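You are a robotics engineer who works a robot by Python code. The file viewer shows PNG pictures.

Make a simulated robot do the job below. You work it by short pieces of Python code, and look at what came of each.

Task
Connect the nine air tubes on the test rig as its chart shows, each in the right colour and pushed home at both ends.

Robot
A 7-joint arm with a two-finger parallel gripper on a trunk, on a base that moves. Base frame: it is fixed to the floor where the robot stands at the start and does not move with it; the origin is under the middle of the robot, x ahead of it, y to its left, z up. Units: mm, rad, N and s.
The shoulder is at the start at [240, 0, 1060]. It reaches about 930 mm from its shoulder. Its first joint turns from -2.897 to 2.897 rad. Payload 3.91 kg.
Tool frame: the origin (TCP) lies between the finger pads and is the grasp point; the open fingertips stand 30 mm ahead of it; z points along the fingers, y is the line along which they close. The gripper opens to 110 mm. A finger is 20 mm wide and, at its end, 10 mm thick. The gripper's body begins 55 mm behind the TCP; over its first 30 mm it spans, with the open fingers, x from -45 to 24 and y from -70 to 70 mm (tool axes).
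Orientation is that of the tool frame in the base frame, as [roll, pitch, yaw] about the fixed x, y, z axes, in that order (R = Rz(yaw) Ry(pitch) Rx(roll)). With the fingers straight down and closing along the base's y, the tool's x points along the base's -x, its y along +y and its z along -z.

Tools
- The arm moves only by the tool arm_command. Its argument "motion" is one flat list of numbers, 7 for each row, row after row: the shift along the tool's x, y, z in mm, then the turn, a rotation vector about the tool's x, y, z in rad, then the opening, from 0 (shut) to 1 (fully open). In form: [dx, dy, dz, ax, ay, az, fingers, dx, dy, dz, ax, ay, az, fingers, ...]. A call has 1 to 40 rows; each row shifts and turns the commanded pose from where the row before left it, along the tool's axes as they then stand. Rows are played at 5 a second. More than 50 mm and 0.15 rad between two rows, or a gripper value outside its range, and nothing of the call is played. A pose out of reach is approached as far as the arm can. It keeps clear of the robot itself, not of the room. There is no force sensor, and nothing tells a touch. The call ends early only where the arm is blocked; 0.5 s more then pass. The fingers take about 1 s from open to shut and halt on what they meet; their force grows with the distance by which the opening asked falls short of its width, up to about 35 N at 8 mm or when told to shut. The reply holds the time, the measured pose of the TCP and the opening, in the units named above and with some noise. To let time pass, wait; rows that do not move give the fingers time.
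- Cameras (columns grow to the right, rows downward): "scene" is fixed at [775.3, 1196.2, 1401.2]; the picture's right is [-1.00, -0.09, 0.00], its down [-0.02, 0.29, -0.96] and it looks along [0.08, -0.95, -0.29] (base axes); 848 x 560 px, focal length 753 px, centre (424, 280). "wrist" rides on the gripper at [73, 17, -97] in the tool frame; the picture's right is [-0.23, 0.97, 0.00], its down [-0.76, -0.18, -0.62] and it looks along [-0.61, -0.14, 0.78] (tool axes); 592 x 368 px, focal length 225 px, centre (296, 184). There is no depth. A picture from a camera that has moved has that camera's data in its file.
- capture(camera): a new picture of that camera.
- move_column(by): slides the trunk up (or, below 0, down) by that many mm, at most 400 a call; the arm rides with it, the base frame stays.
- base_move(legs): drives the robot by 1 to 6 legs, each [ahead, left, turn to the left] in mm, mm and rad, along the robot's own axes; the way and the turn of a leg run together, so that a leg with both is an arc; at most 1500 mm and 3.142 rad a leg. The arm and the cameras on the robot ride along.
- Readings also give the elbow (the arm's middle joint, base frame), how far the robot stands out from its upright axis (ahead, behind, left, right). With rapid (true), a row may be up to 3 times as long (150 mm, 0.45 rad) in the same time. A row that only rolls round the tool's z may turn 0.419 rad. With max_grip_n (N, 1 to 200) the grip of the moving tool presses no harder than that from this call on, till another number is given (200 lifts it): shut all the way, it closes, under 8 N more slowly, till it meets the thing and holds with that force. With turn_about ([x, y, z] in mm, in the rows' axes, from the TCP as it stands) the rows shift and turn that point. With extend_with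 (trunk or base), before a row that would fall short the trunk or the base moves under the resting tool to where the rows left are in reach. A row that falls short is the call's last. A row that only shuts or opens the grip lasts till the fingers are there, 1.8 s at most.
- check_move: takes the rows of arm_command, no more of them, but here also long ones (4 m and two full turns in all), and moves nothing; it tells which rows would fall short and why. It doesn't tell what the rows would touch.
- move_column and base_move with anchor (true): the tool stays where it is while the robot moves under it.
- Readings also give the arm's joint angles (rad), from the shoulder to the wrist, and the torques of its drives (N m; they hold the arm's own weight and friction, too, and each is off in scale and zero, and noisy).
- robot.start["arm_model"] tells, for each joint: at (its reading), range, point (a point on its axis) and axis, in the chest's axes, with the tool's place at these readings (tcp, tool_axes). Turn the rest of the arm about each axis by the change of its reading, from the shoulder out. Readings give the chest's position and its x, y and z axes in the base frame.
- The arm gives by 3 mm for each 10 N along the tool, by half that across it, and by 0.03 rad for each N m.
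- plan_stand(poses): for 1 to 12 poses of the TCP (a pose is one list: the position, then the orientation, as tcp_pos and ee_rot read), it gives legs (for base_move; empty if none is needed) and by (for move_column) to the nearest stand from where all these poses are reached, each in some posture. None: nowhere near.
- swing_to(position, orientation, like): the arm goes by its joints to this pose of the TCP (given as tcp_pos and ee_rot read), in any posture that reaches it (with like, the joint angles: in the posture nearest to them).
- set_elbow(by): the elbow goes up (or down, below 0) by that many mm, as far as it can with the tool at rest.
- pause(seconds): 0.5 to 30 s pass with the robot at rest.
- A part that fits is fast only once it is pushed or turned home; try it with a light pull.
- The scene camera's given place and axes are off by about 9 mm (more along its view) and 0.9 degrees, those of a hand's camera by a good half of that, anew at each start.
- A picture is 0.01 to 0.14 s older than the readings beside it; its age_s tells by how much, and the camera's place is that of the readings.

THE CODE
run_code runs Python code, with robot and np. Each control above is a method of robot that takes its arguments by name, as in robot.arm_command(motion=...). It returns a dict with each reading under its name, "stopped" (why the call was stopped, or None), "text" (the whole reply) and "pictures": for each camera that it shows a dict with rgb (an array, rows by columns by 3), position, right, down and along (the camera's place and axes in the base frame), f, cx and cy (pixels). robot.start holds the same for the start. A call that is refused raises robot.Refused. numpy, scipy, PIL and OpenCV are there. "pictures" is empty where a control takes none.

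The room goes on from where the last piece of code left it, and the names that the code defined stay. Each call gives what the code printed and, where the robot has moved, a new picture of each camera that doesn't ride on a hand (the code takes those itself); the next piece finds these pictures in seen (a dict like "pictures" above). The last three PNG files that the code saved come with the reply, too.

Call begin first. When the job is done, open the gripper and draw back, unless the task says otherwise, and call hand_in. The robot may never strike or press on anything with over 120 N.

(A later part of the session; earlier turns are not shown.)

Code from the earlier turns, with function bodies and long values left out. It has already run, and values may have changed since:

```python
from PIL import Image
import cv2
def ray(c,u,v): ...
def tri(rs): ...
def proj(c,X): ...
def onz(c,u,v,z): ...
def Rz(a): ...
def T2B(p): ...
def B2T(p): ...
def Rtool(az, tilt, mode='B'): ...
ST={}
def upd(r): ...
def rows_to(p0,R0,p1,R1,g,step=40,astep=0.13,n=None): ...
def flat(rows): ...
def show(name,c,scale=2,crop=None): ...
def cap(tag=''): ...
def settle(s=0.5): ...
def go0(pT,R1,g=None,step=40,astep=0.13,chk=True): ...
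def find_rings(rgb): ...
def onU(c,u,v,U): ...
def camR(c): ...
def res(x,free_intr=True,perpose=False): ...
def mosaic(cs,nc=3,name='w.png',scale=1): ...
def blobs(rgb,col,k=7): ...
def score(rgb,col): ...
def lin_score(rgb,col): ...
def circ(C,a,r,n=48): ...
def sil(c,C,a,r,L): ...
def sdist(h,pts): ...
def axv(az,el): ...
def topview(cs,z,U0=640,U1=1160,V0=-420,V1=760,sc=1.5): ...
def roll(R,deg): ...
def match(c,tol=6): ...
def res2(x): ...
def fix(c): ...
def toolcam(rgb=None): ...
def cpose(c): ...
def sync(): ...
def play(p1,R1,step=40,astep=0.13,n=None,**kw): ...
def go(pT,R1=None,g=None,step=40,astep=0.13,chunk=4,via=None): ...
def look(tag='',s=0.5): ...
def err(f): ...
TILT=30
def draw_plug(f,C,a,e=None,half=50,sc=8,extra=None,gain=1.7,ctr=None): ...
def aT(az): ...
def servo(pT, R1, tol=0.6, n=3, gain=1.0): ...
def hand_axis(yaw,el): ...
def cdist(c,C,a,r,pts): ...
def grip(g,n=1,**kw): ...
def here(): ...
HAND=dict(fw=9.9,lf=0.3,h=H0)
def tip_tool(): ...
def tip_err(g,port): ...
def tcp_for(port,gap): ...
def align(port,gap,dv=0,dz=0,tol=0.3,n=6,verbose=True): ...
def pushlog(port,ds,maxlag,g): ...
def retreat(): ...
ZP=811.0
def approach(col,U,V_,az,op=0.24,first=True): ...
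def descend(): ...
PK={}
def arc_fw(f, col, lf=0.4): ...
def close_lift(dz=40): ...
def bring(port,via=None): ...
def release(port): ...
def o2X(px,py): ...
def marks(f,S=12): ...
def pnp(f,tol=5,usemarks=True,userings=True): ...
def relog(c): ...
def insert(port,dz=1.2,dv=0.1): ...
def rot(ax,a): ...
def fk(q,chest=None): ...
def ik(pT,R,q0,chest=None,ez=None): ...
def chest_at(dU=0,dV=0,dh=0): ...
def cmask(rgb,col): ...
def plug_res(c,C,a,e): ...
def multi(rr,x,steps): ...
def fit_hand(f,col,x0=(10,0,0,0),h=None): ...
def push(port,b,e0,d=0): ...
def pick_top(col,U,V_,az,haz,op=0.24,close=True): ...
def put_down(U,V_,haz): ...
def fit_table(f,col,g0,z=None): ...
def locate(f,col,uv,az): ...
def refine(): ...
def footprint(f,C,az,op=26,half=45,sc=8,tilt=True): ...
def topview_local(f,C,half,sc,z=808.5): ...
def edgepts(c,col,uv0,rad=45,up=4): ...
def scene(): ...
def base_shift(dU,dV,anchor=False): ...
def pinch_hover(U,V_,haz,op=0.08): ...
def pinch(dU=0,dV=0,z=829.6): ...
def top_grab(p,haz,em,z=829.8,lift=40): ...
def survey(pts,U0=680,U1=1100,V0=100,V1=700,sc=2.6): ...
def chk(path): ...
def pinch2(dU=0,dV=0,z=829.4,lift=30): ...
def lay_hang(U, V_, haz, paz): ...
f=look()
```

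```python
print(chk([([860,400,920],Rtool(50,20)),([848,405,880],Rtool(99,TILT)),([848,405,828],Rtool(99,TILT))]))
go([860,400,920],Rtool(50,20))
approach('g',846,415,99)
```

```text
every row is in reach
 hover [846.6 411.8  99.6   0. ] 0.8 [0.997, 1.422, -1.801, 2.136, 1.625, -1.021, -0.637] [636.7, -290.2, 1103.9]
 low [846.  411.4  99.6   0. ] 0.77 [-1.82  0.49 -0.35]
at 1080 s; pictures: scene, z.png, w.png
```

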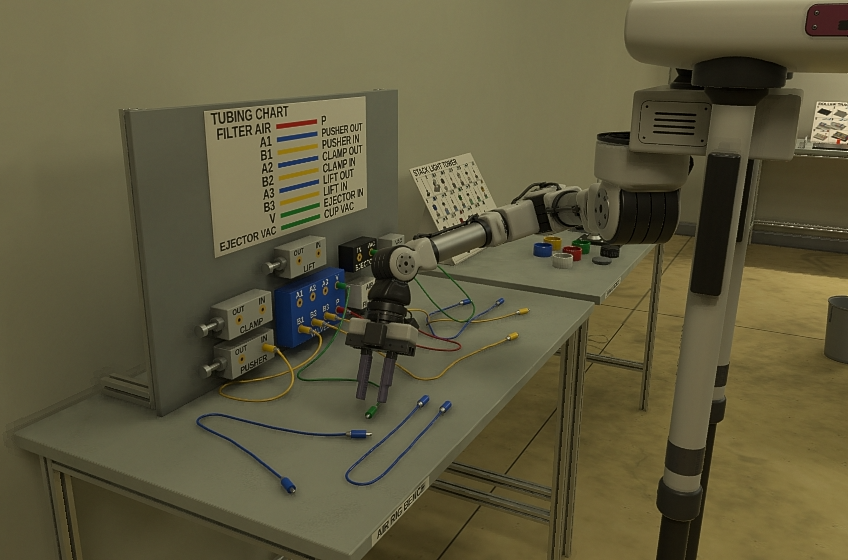

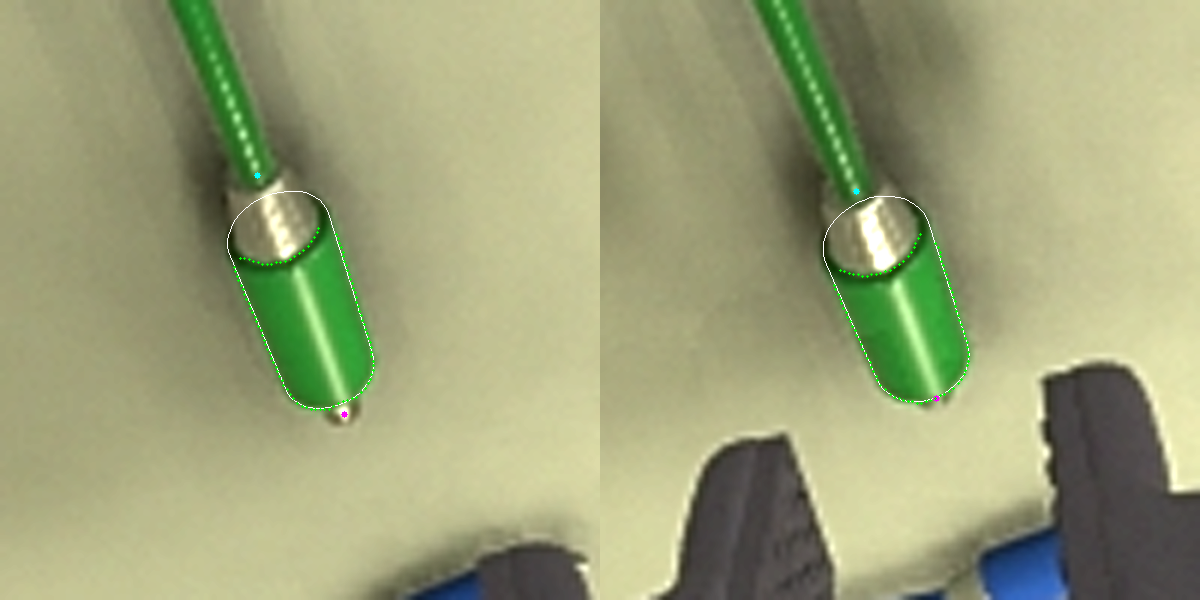

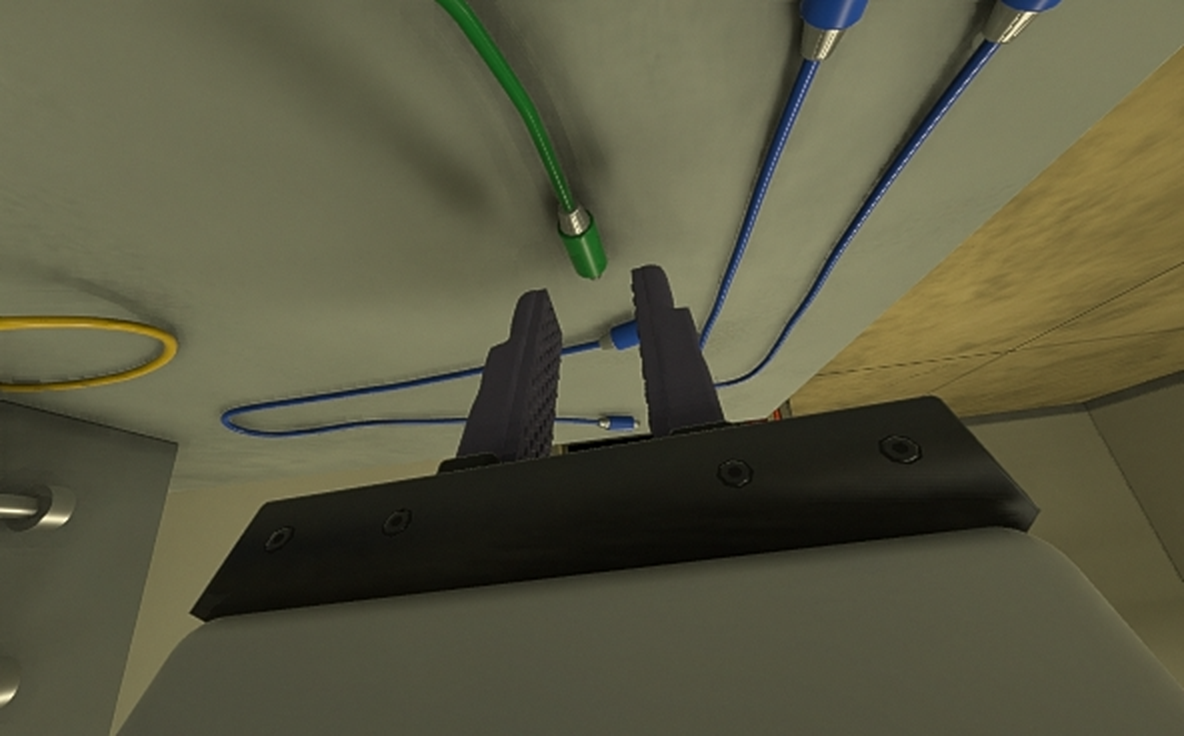

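```python
descend(); refine(); close_lift(60)
go([870,330,1000],Rtool(70,TILT),step=22,astep=0.1)
go([890,200,1100],Rtool(30,TILT),step=22,astep=0.1)
f=look();print(ST['r']['elbow'],ST['r']['joint angles'],arc_fw(f,'g'))
```

```text
near [8.73 0.42 0.   0.  ] 0.72 [ 0.08  1.69 -1.08]
 down [ 7.64  1.25 -2.85  0.  ] 1.0 (array([-0.41,  1.68,  1.59]), array([ 0.0012, -0.0017,  0.0033]))
 arc 8.02 8.57 8.44 opening 11.7
[454.6, -293.8, 1219.2] [1.501, 1.684, -1.283, 2.283, 1.681, -1.213, 0.337] 8.61538327546903
at 1093 s; pictures: scene, w.png, z.png
```

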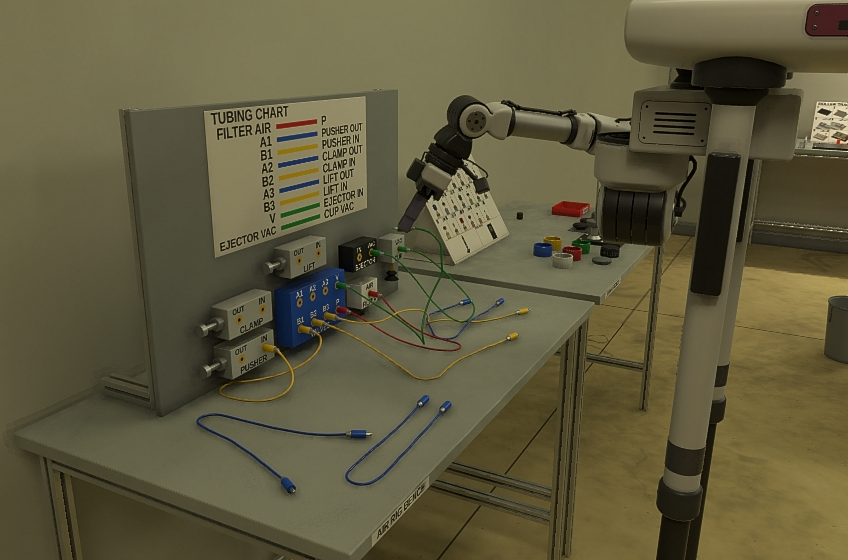

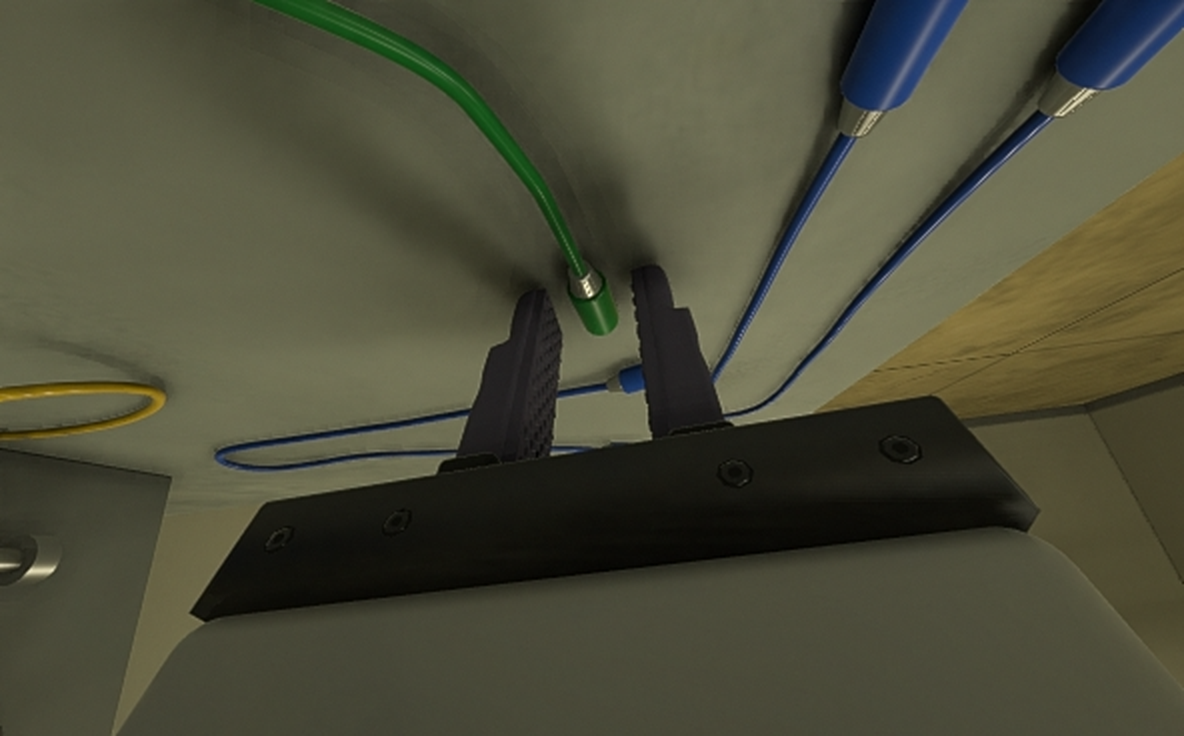

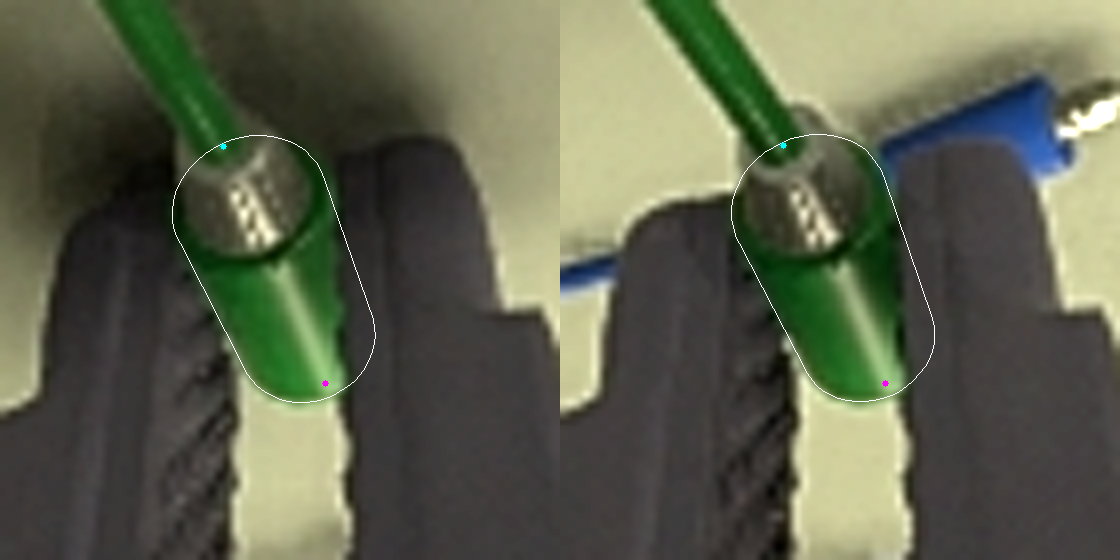

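```python
g=bring('EJ_IN',via=[([910,70,1080],5),([970,35,990],0)])
```

```text
bring 29 0.069 ['A2', 'A3', 'LI_IN'] [-15.02  -0.34  -0.31] [530.7, -306.9, 1150.5] [1.292, 1.524, -1.562, 1.667, 1.306, -1.108, 0.443]
at 1101 s; pictures: scene, w.png
```

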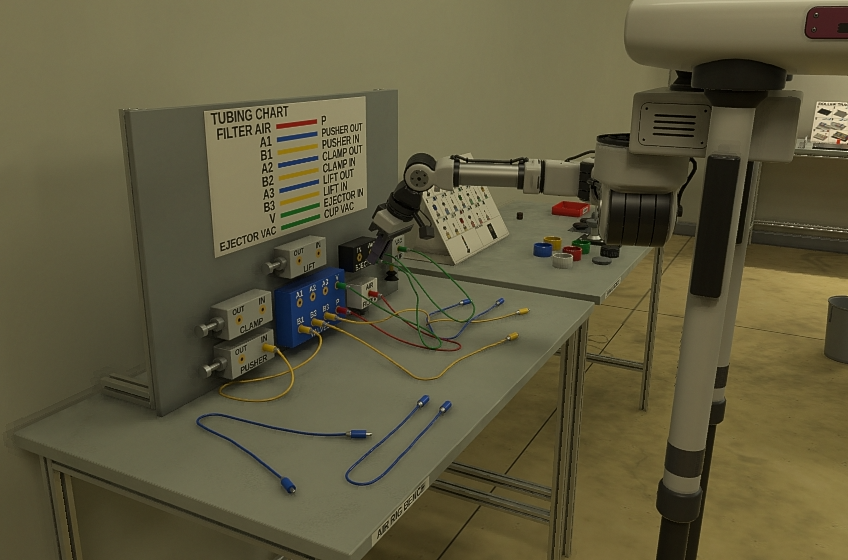

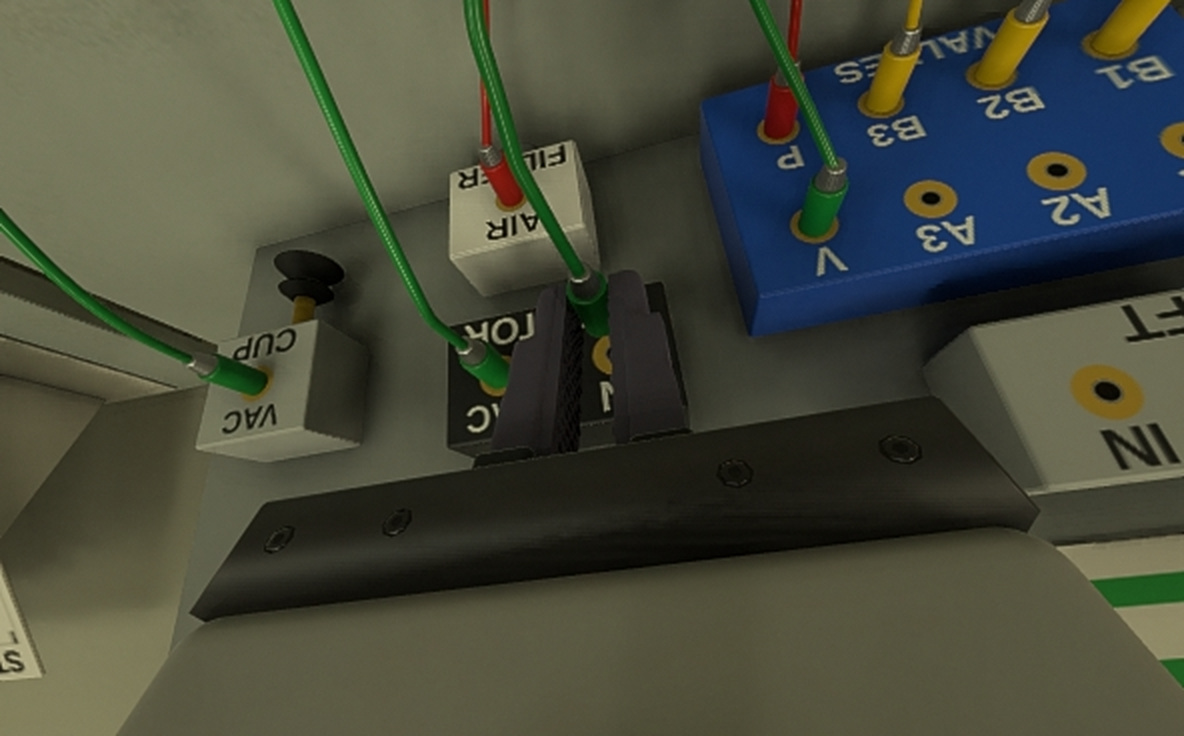

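```python
insert('EJ_IN',dz=1.5); release('EJ_IN')
```

```text
start [-2.78  0.13  1.25] 28
 depth/lag -0.5/-0.3 0.9/0.3 2.5/0.7 3.6/1.6 4.9/2.3 5.9/3.3 6.7/4.5 10.1/3.1 10.8/4.4 10.8/6.4 [10.82 -0.07  1.46]
 pull [10.75 -0.07  1.6 ] [ 0.0034 -0.002   0.0005]
 reseat [10.82 -0.07  1.46]
at 1120 s; pictures: scene, z.png, w.png
```

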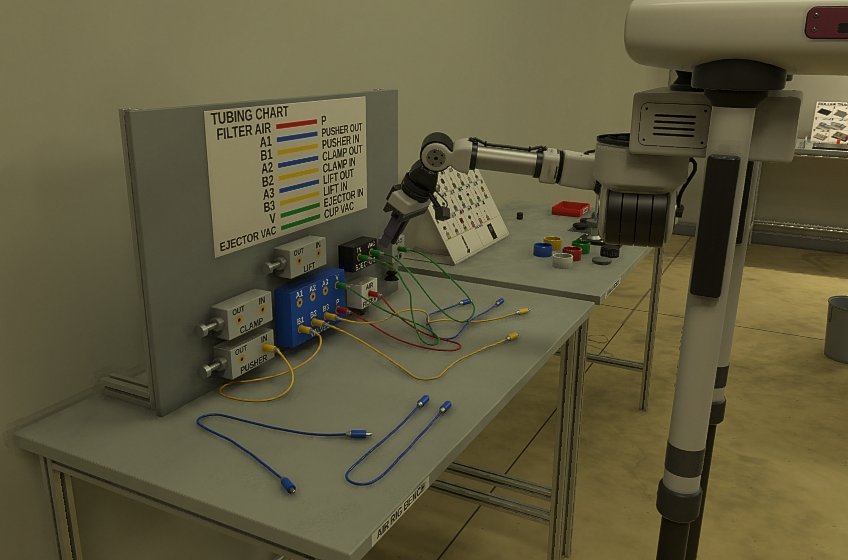

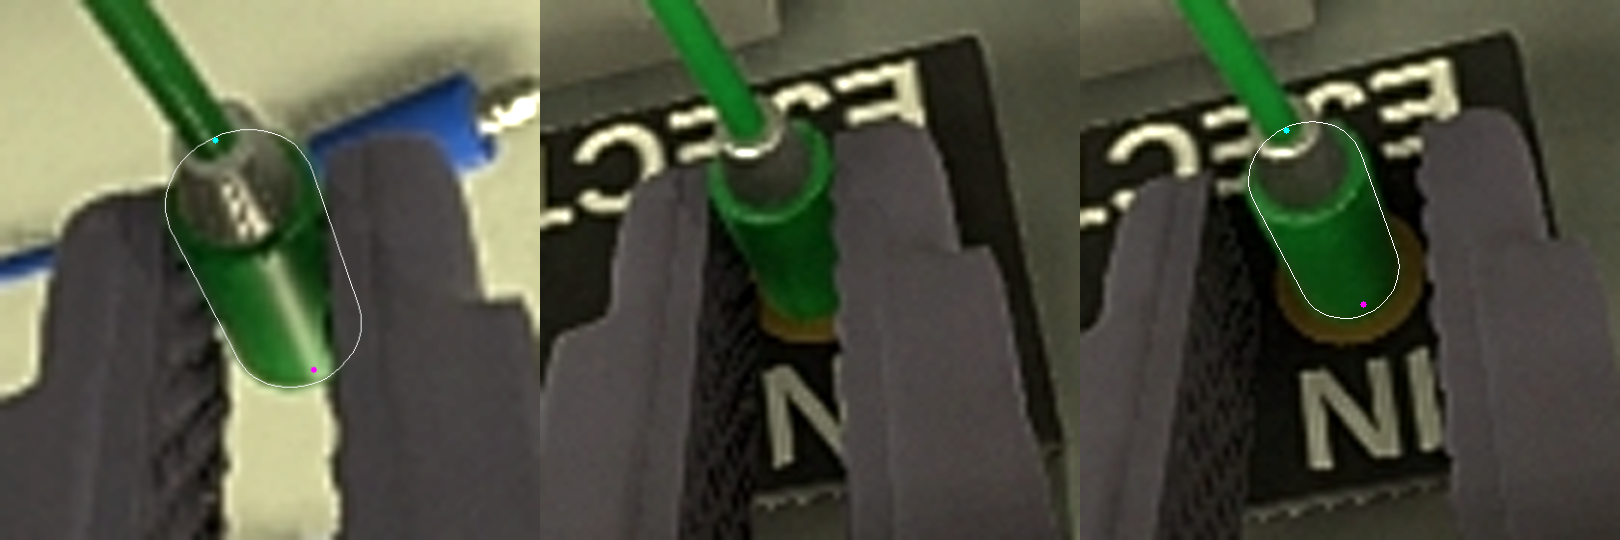

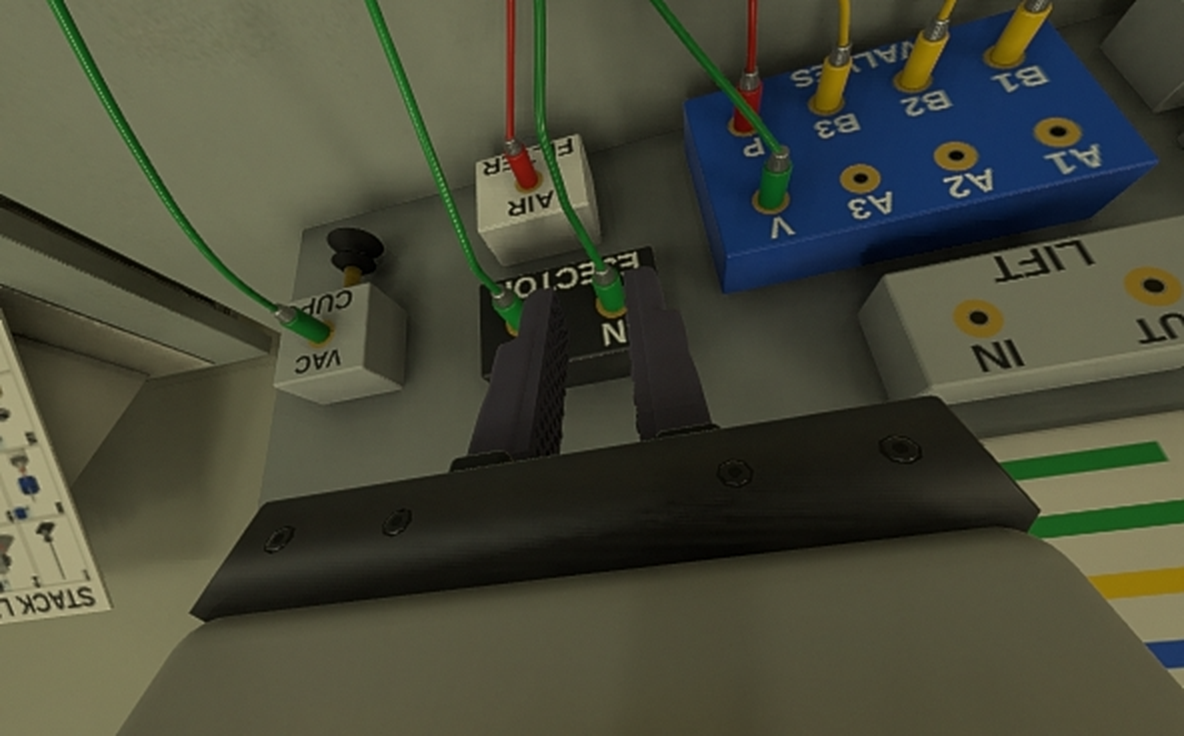

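```python
go([930,150,1040],Rtool(0,15),g=0.24)
go([880,400,1020],Rtool(0,0))
base_shift(0,170)
fs=survey([[860,580,1000],[950,500,1000]],U0=720,U1=1120,V0=300,V1=735,sc=2.4)
```

```text
base [232. 430.   0.] -0.384 [ 877.  570. 1020.] [790.6, -94.0, 1215.0] [0.724, 1.728, -1.485, 2.047, 1.745, -1.576, 1.354]
at 1130 s; pictures: scene, top.png
```

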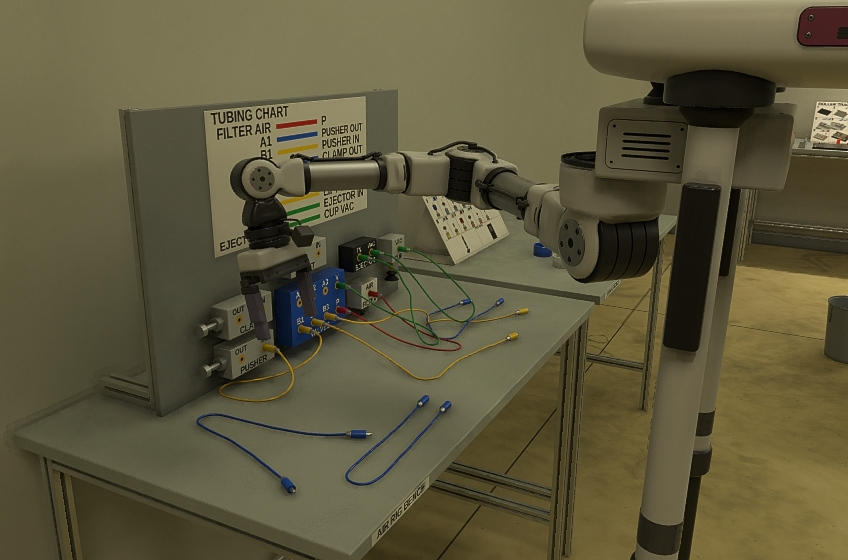

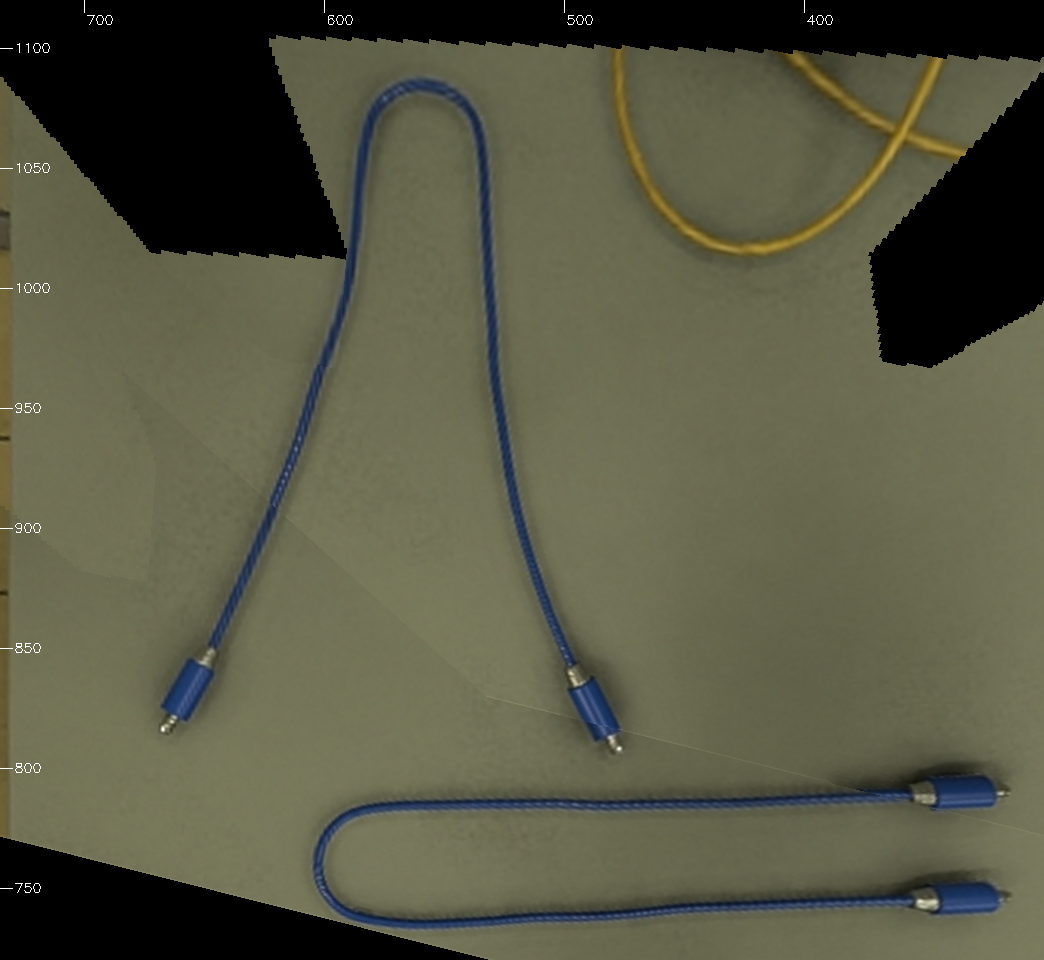

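```python
print(ST['r'].keys());print({k:v for k,v in ST['r'].items() if 'chest' in k})
go([860,490,960],Rtool(60,0),g=0.24)
go([850,495,930],Rtool(140,15))
print(chk([([835,492,880],Rtool(207,TILT)),([835,492,828],Rtool(207,TILT))]))
approach('b',825,487,207)
```

```text
dict_keys(['stopped', 'text', 't', 'tcp_pos', 'ee_rot', 'opening', 'joint angles', 'joint torques', 'elbow', 'trunk travel left (down, up)', 'robot x, y, heading', 'stands out', 'chest position', 'chest axes', 'pictures'])
{'chest position': [510.8, 248.3, 1156.1], 'chest axes': [[0.9251, -0.3797, 0.0], [0.3797, 0.9251, 0.0], [0.0, 0.0, 1.0]]}
every row is in reach
 hover [826.4 488.  206.9   0. ] 0.79 [0.723, 1.553, -1.81, 1.895, 1.82, -1.751, -2.414] [792.2, -98.5, 1137.4]
 low [816.  490.3 183.6   0. ] 0.15 [ 0.14  0.1  -0.5 ]
at 1142 s; pictures: scene, z.png, w.png
```

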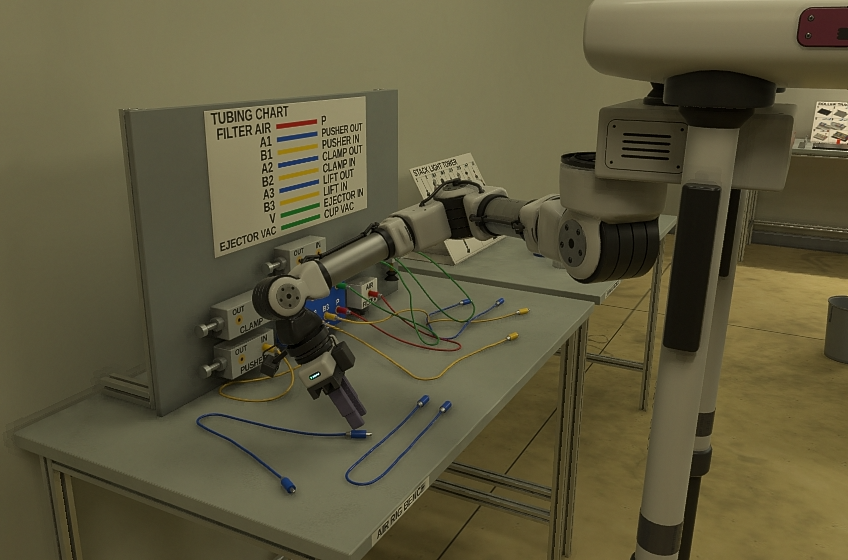

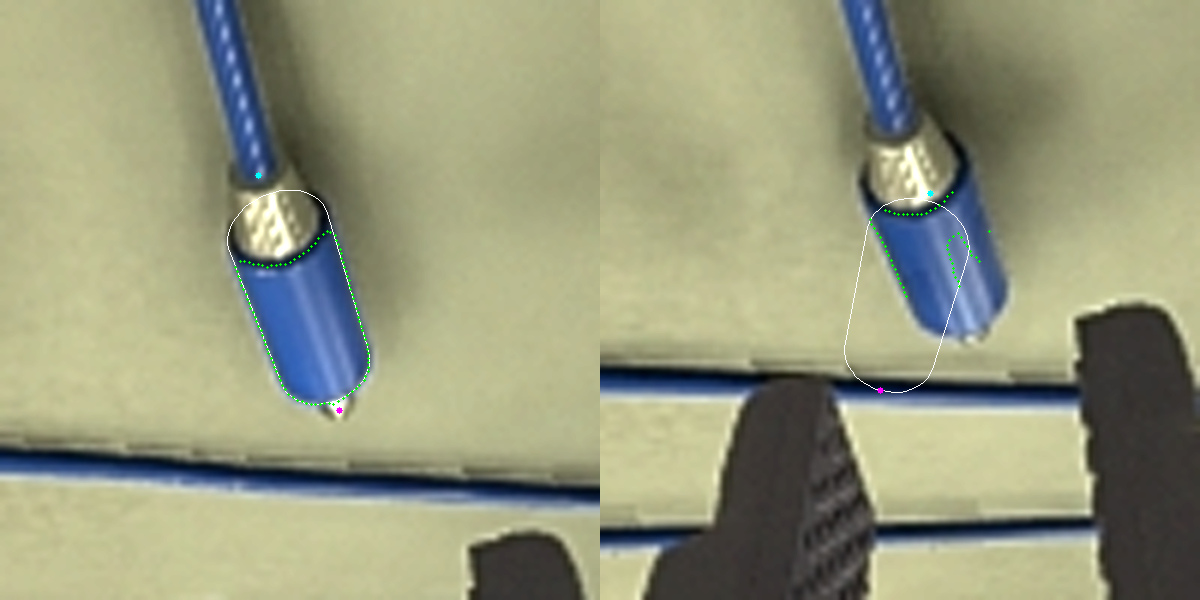

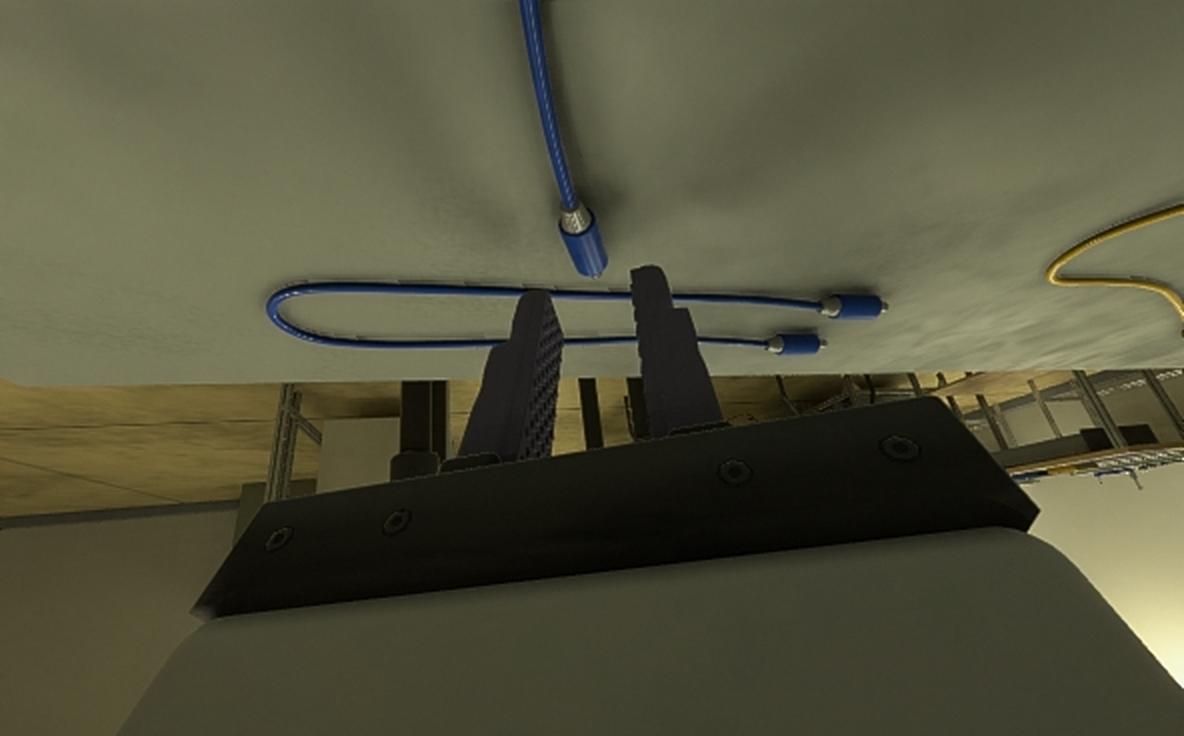

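```python
f=look()
a=f['rgb'];print(a[122,284:304]);print(a[128:145,296])
```

```text
[[ 26  45  74]
 [ 23  46  82]
 [ 24  47  86]
 [ 24  47  86]
 [ 30  51  89]
 [ 34  54  90]
 [ 39  57  90]
 [ 50  65  96]
 [ 68  82 109]
 [ 64  77 103]
 [ 55  67  94]
 [ 59  71  96]
 [ 74  86 109]
 [ 59  70  95]
 [ 36  48  74]
 [ 33  45  70]
 [ 37  47  65]
 [ 56  62  68]
 [ 74  76  69]
 [ 79  79  64]]
[[ 61  74 100]
 [ 65  77 103]
 [ 76  89 115]
 [ 87 101 126]
 [ 94 109 134]
 [ 88 103 129]
 [ 81  95 122]
 [ 71  85 114]
 [ 64  77 106]
 [ 61  70  90]
 [ 72  76  77]
 [ 96  97  81]
 [107 107  85]
 [ 96  96  74]
 [ 95  95  74]
 [ 98  98  77]
 [106 106  89]]
at 1143 s; pictures: scene
```

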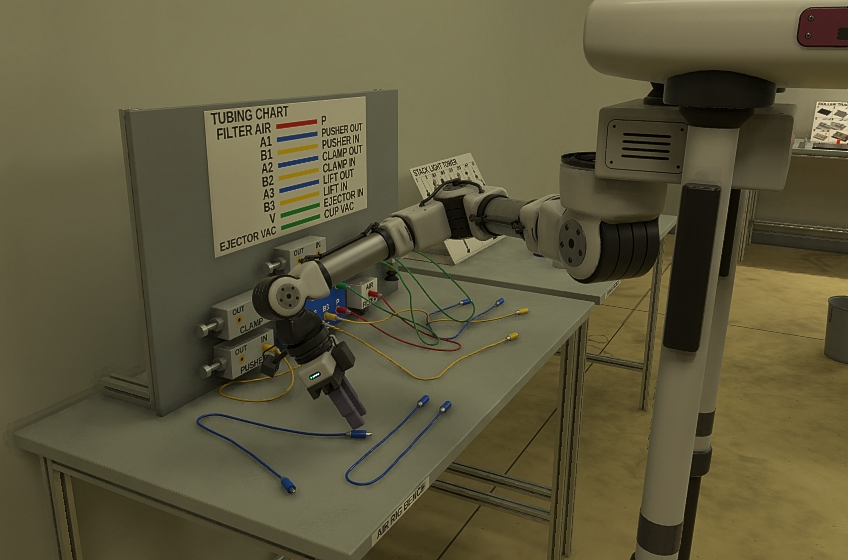

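```python
_cm0=cmask
def cmask(rgb,col):
    if col!='b': return _cm0(rgb,col)
    hsv=cv2.cvtColor(rgb,cv2.COLOR_RGB2HSV).astype(int);a=rgb.astype(int)
    return _cm0(rgb,'b')|((hsv[...,0]>=98)&(hsv[...,0]<=125)&(a[...,2]-a[...,0]>=20))
x,e,q=fit_table(f,'b',[826,488,207]);print(x,q)
PK.update(C=(x[:2]+[826.4,488])/2,az=(x[2]+206.9)/2);PK['tiles'][1]=draw_plug(f,T2B([x[0],x[1],ZP]),axv(x[2],0),e,half=50,sc=6)
if q>0.6:
    descend(); refine()
```

```text
[827.82448777 488.75353606 206.83016777   0.        ] 0.7717391304347826
 near [ 8.33  0.31 -0.04  0.  ] 0.76 [-1.28  0.5  -1.48]
 down [ 8.65  0.2  -0.36  0.  ] 0.74 (array([-0.49,  1.11, -0.13]), array([-0.0049, -0.0029,  0.0021]))
at 1146 s; pictures: scene, z.png, w.png
```

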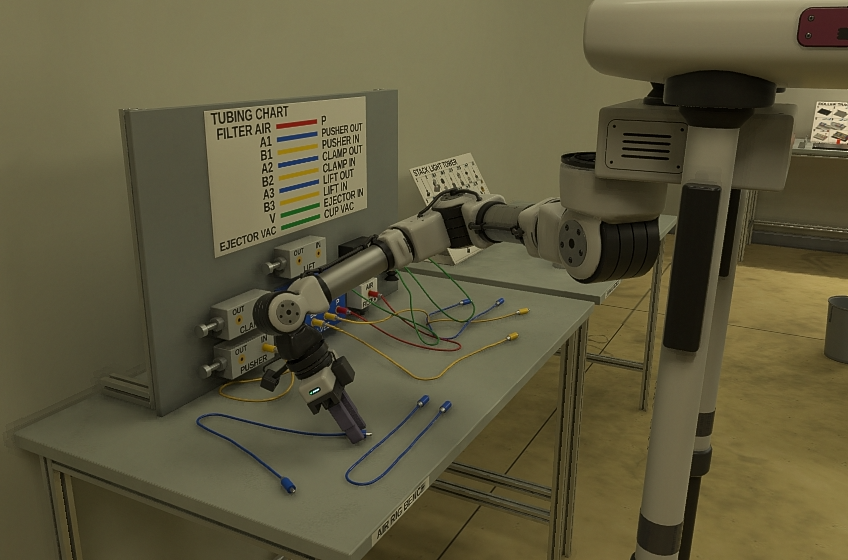

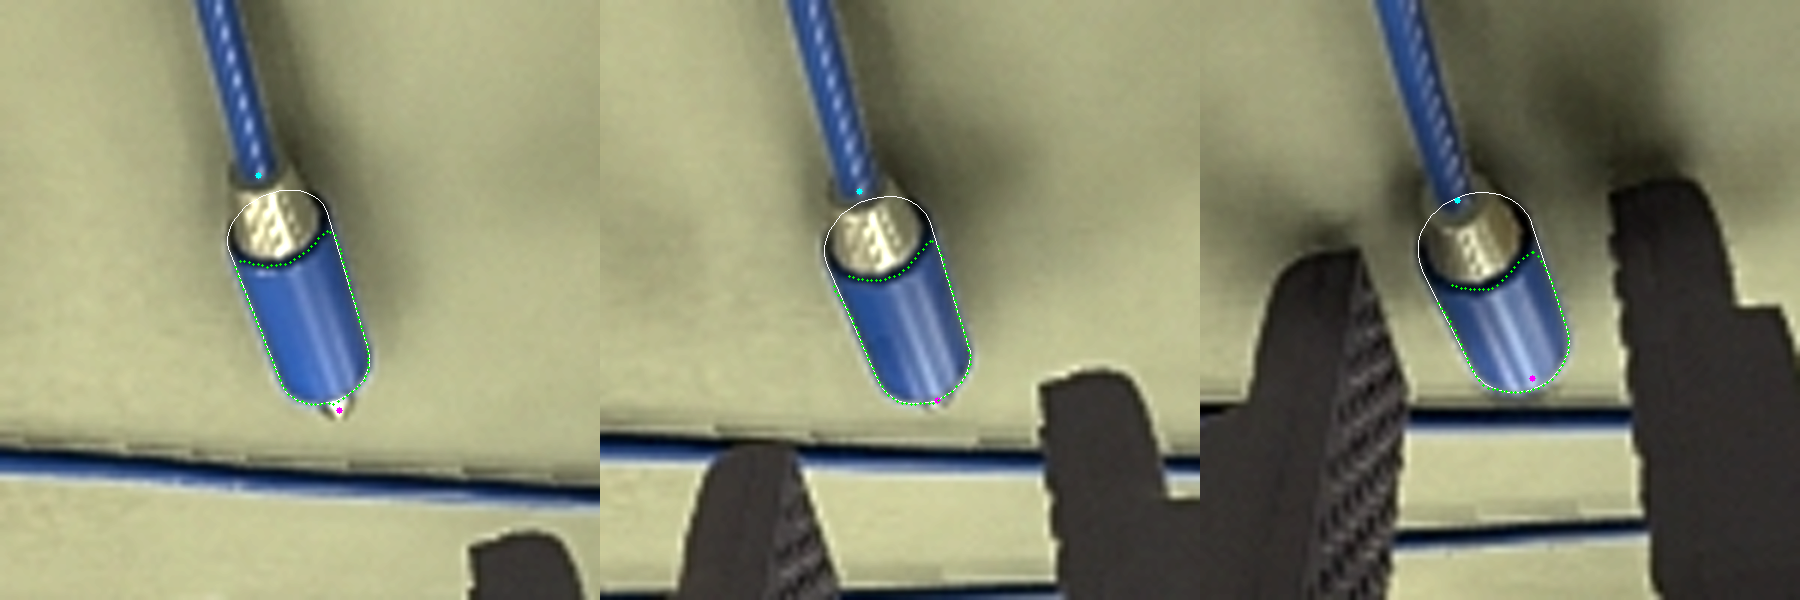

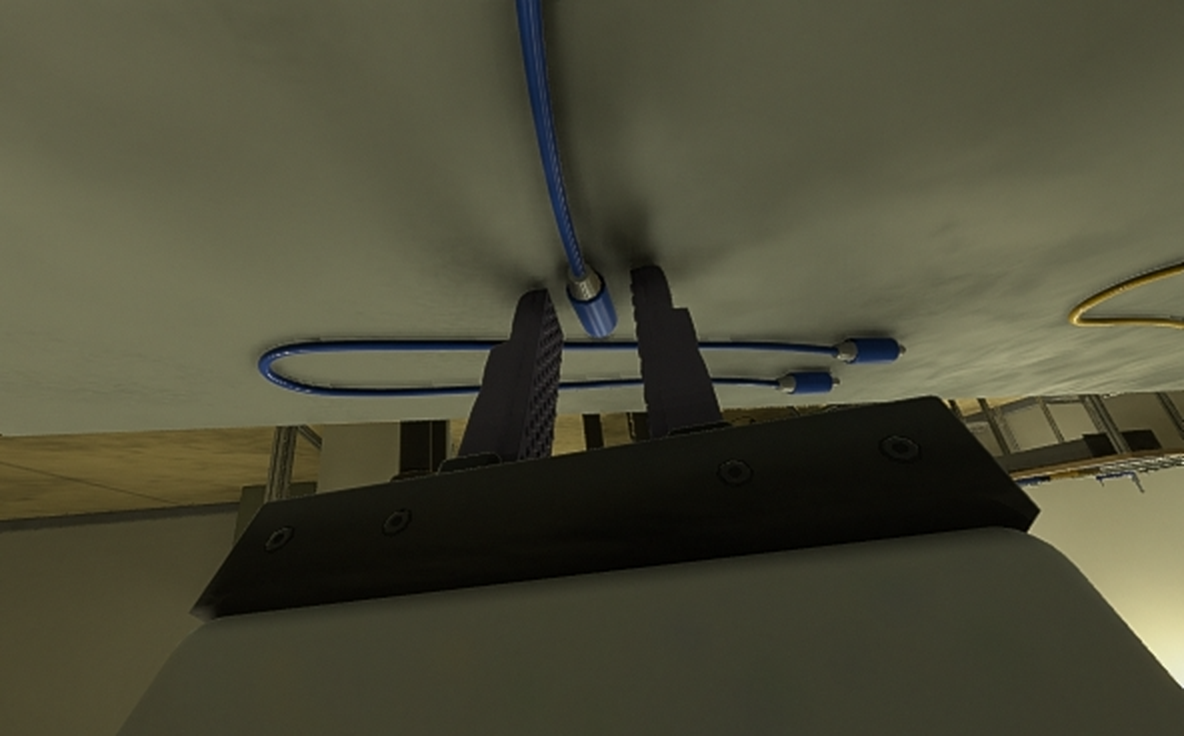

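```python
close_lift(60)
go([850,450,1000],Rtool(170,TILT),step=22,astep=0.1)
f=look();print(arc_fw(f,'b'))
go([880,400,1050],Rtool(110,TILT),step=22,astep=0.1)
f=look();print(arc_fw(f,'b'));show('w.png',f)
```

```text
arc 22.81 23.11 8.49 opening 11.5
8.105421540178869
8.439044899541267
at 1158 s; pictures: scene, z.png, w.png
```

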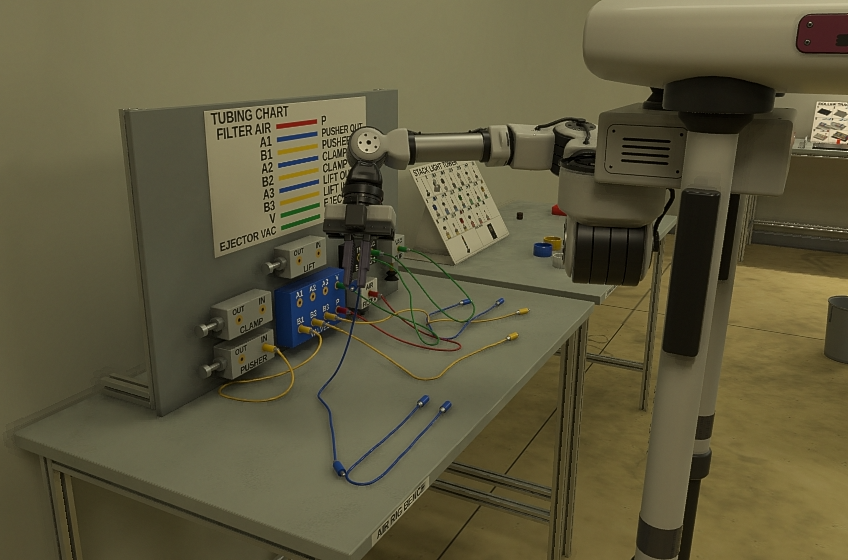

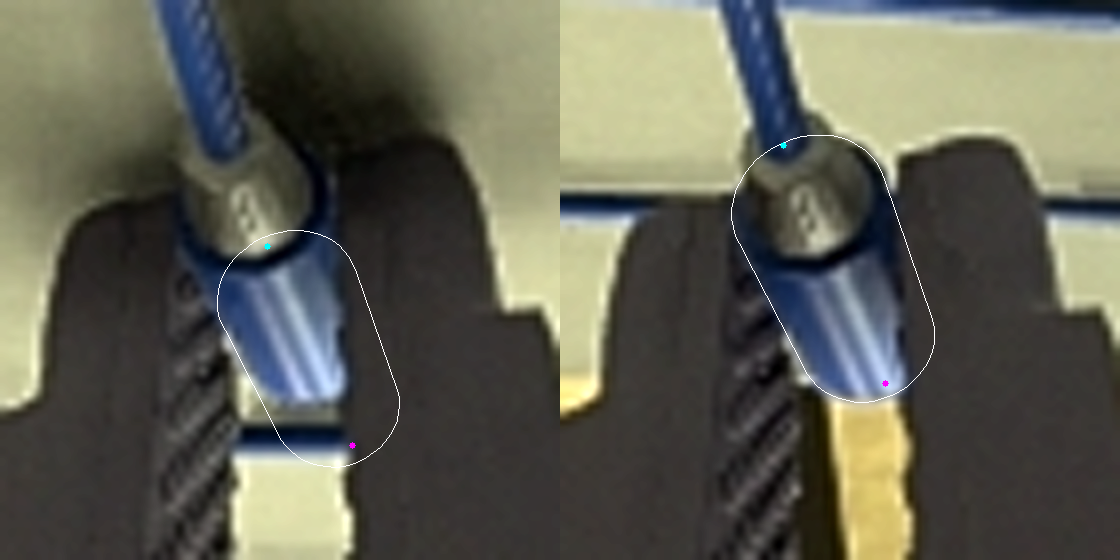

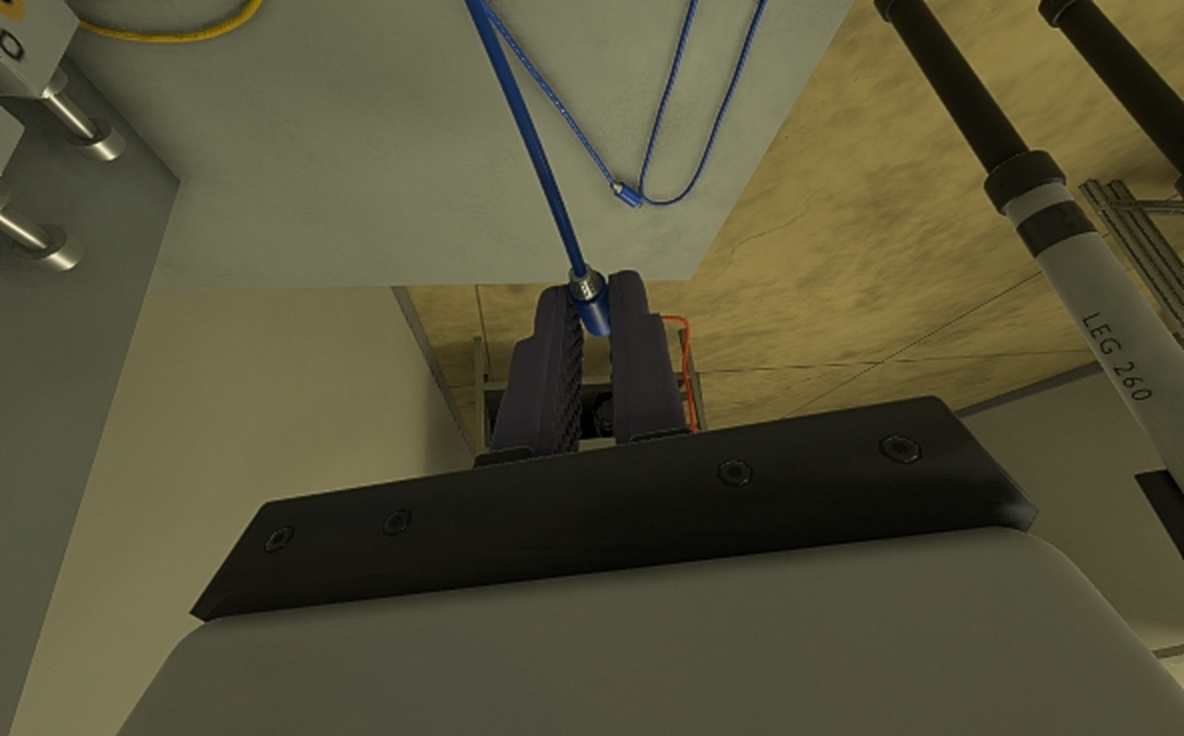

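```python
HAND['fw']=8.4
go([940,320,1070],Rtool(55,TILT),step=22,astep=0.1)
go([975,255,1060],Rtool(0,TILT),step=22,astep=0.1)
g=bring('A1',via=[([985,253,960],0)])
```

```text
bring 41 0.05 ['PU_OUT', 'CL_OUT', 'CL_IN', 'A3'] [-11.68   1.64   0.65] [627.2, -149.4, 1182.2] [1.213, 1.674, -1.761, 1.73, 1.332, -0.925, 0.646]
at 1168 s; pictures: scene, w.png
```

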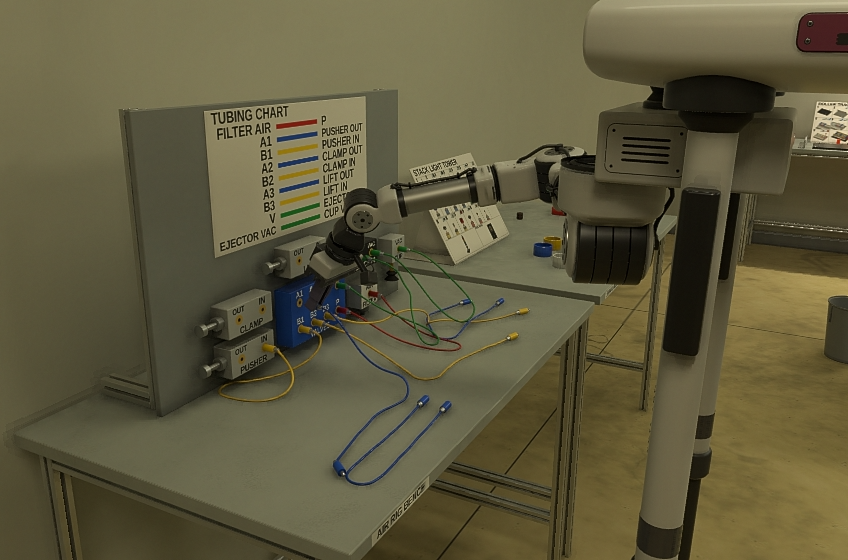

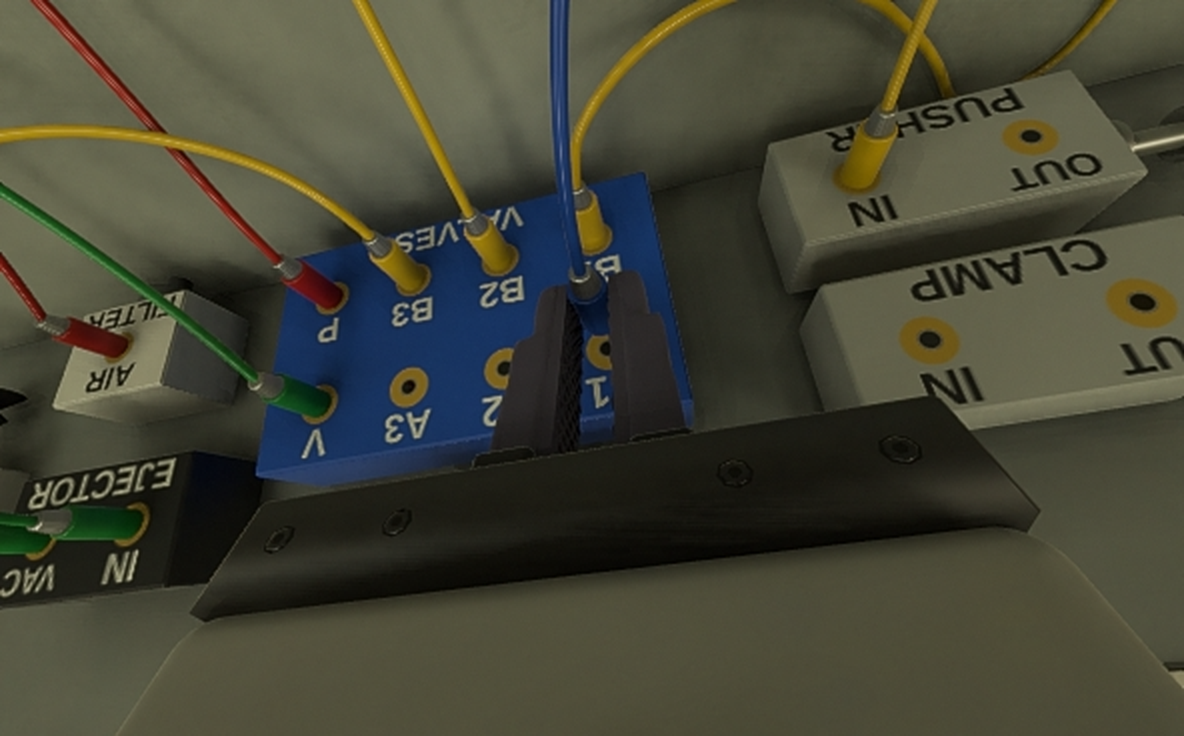

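```python
insert('A1',dz=1.5); release('A1')
```

```text
start [-2.58  0.21  1.18] 41
 depth/lag -1.2/0.6 0.7/0.7 2.2/1.2 3.2/2.2 4.2/3.2 5.0/4.4 6.0/5.4 9.0/4.4 10.1/5.3 10.1/7.3 [10.1  -0.04  2.09]
 pull [10.01 -0.02  2.22] [-0.0026 -0.0082 -0.0043]
 reseat [10.09 -0.02  2.12]
at 1187 s; pictures: scene, z.png, w.png
```

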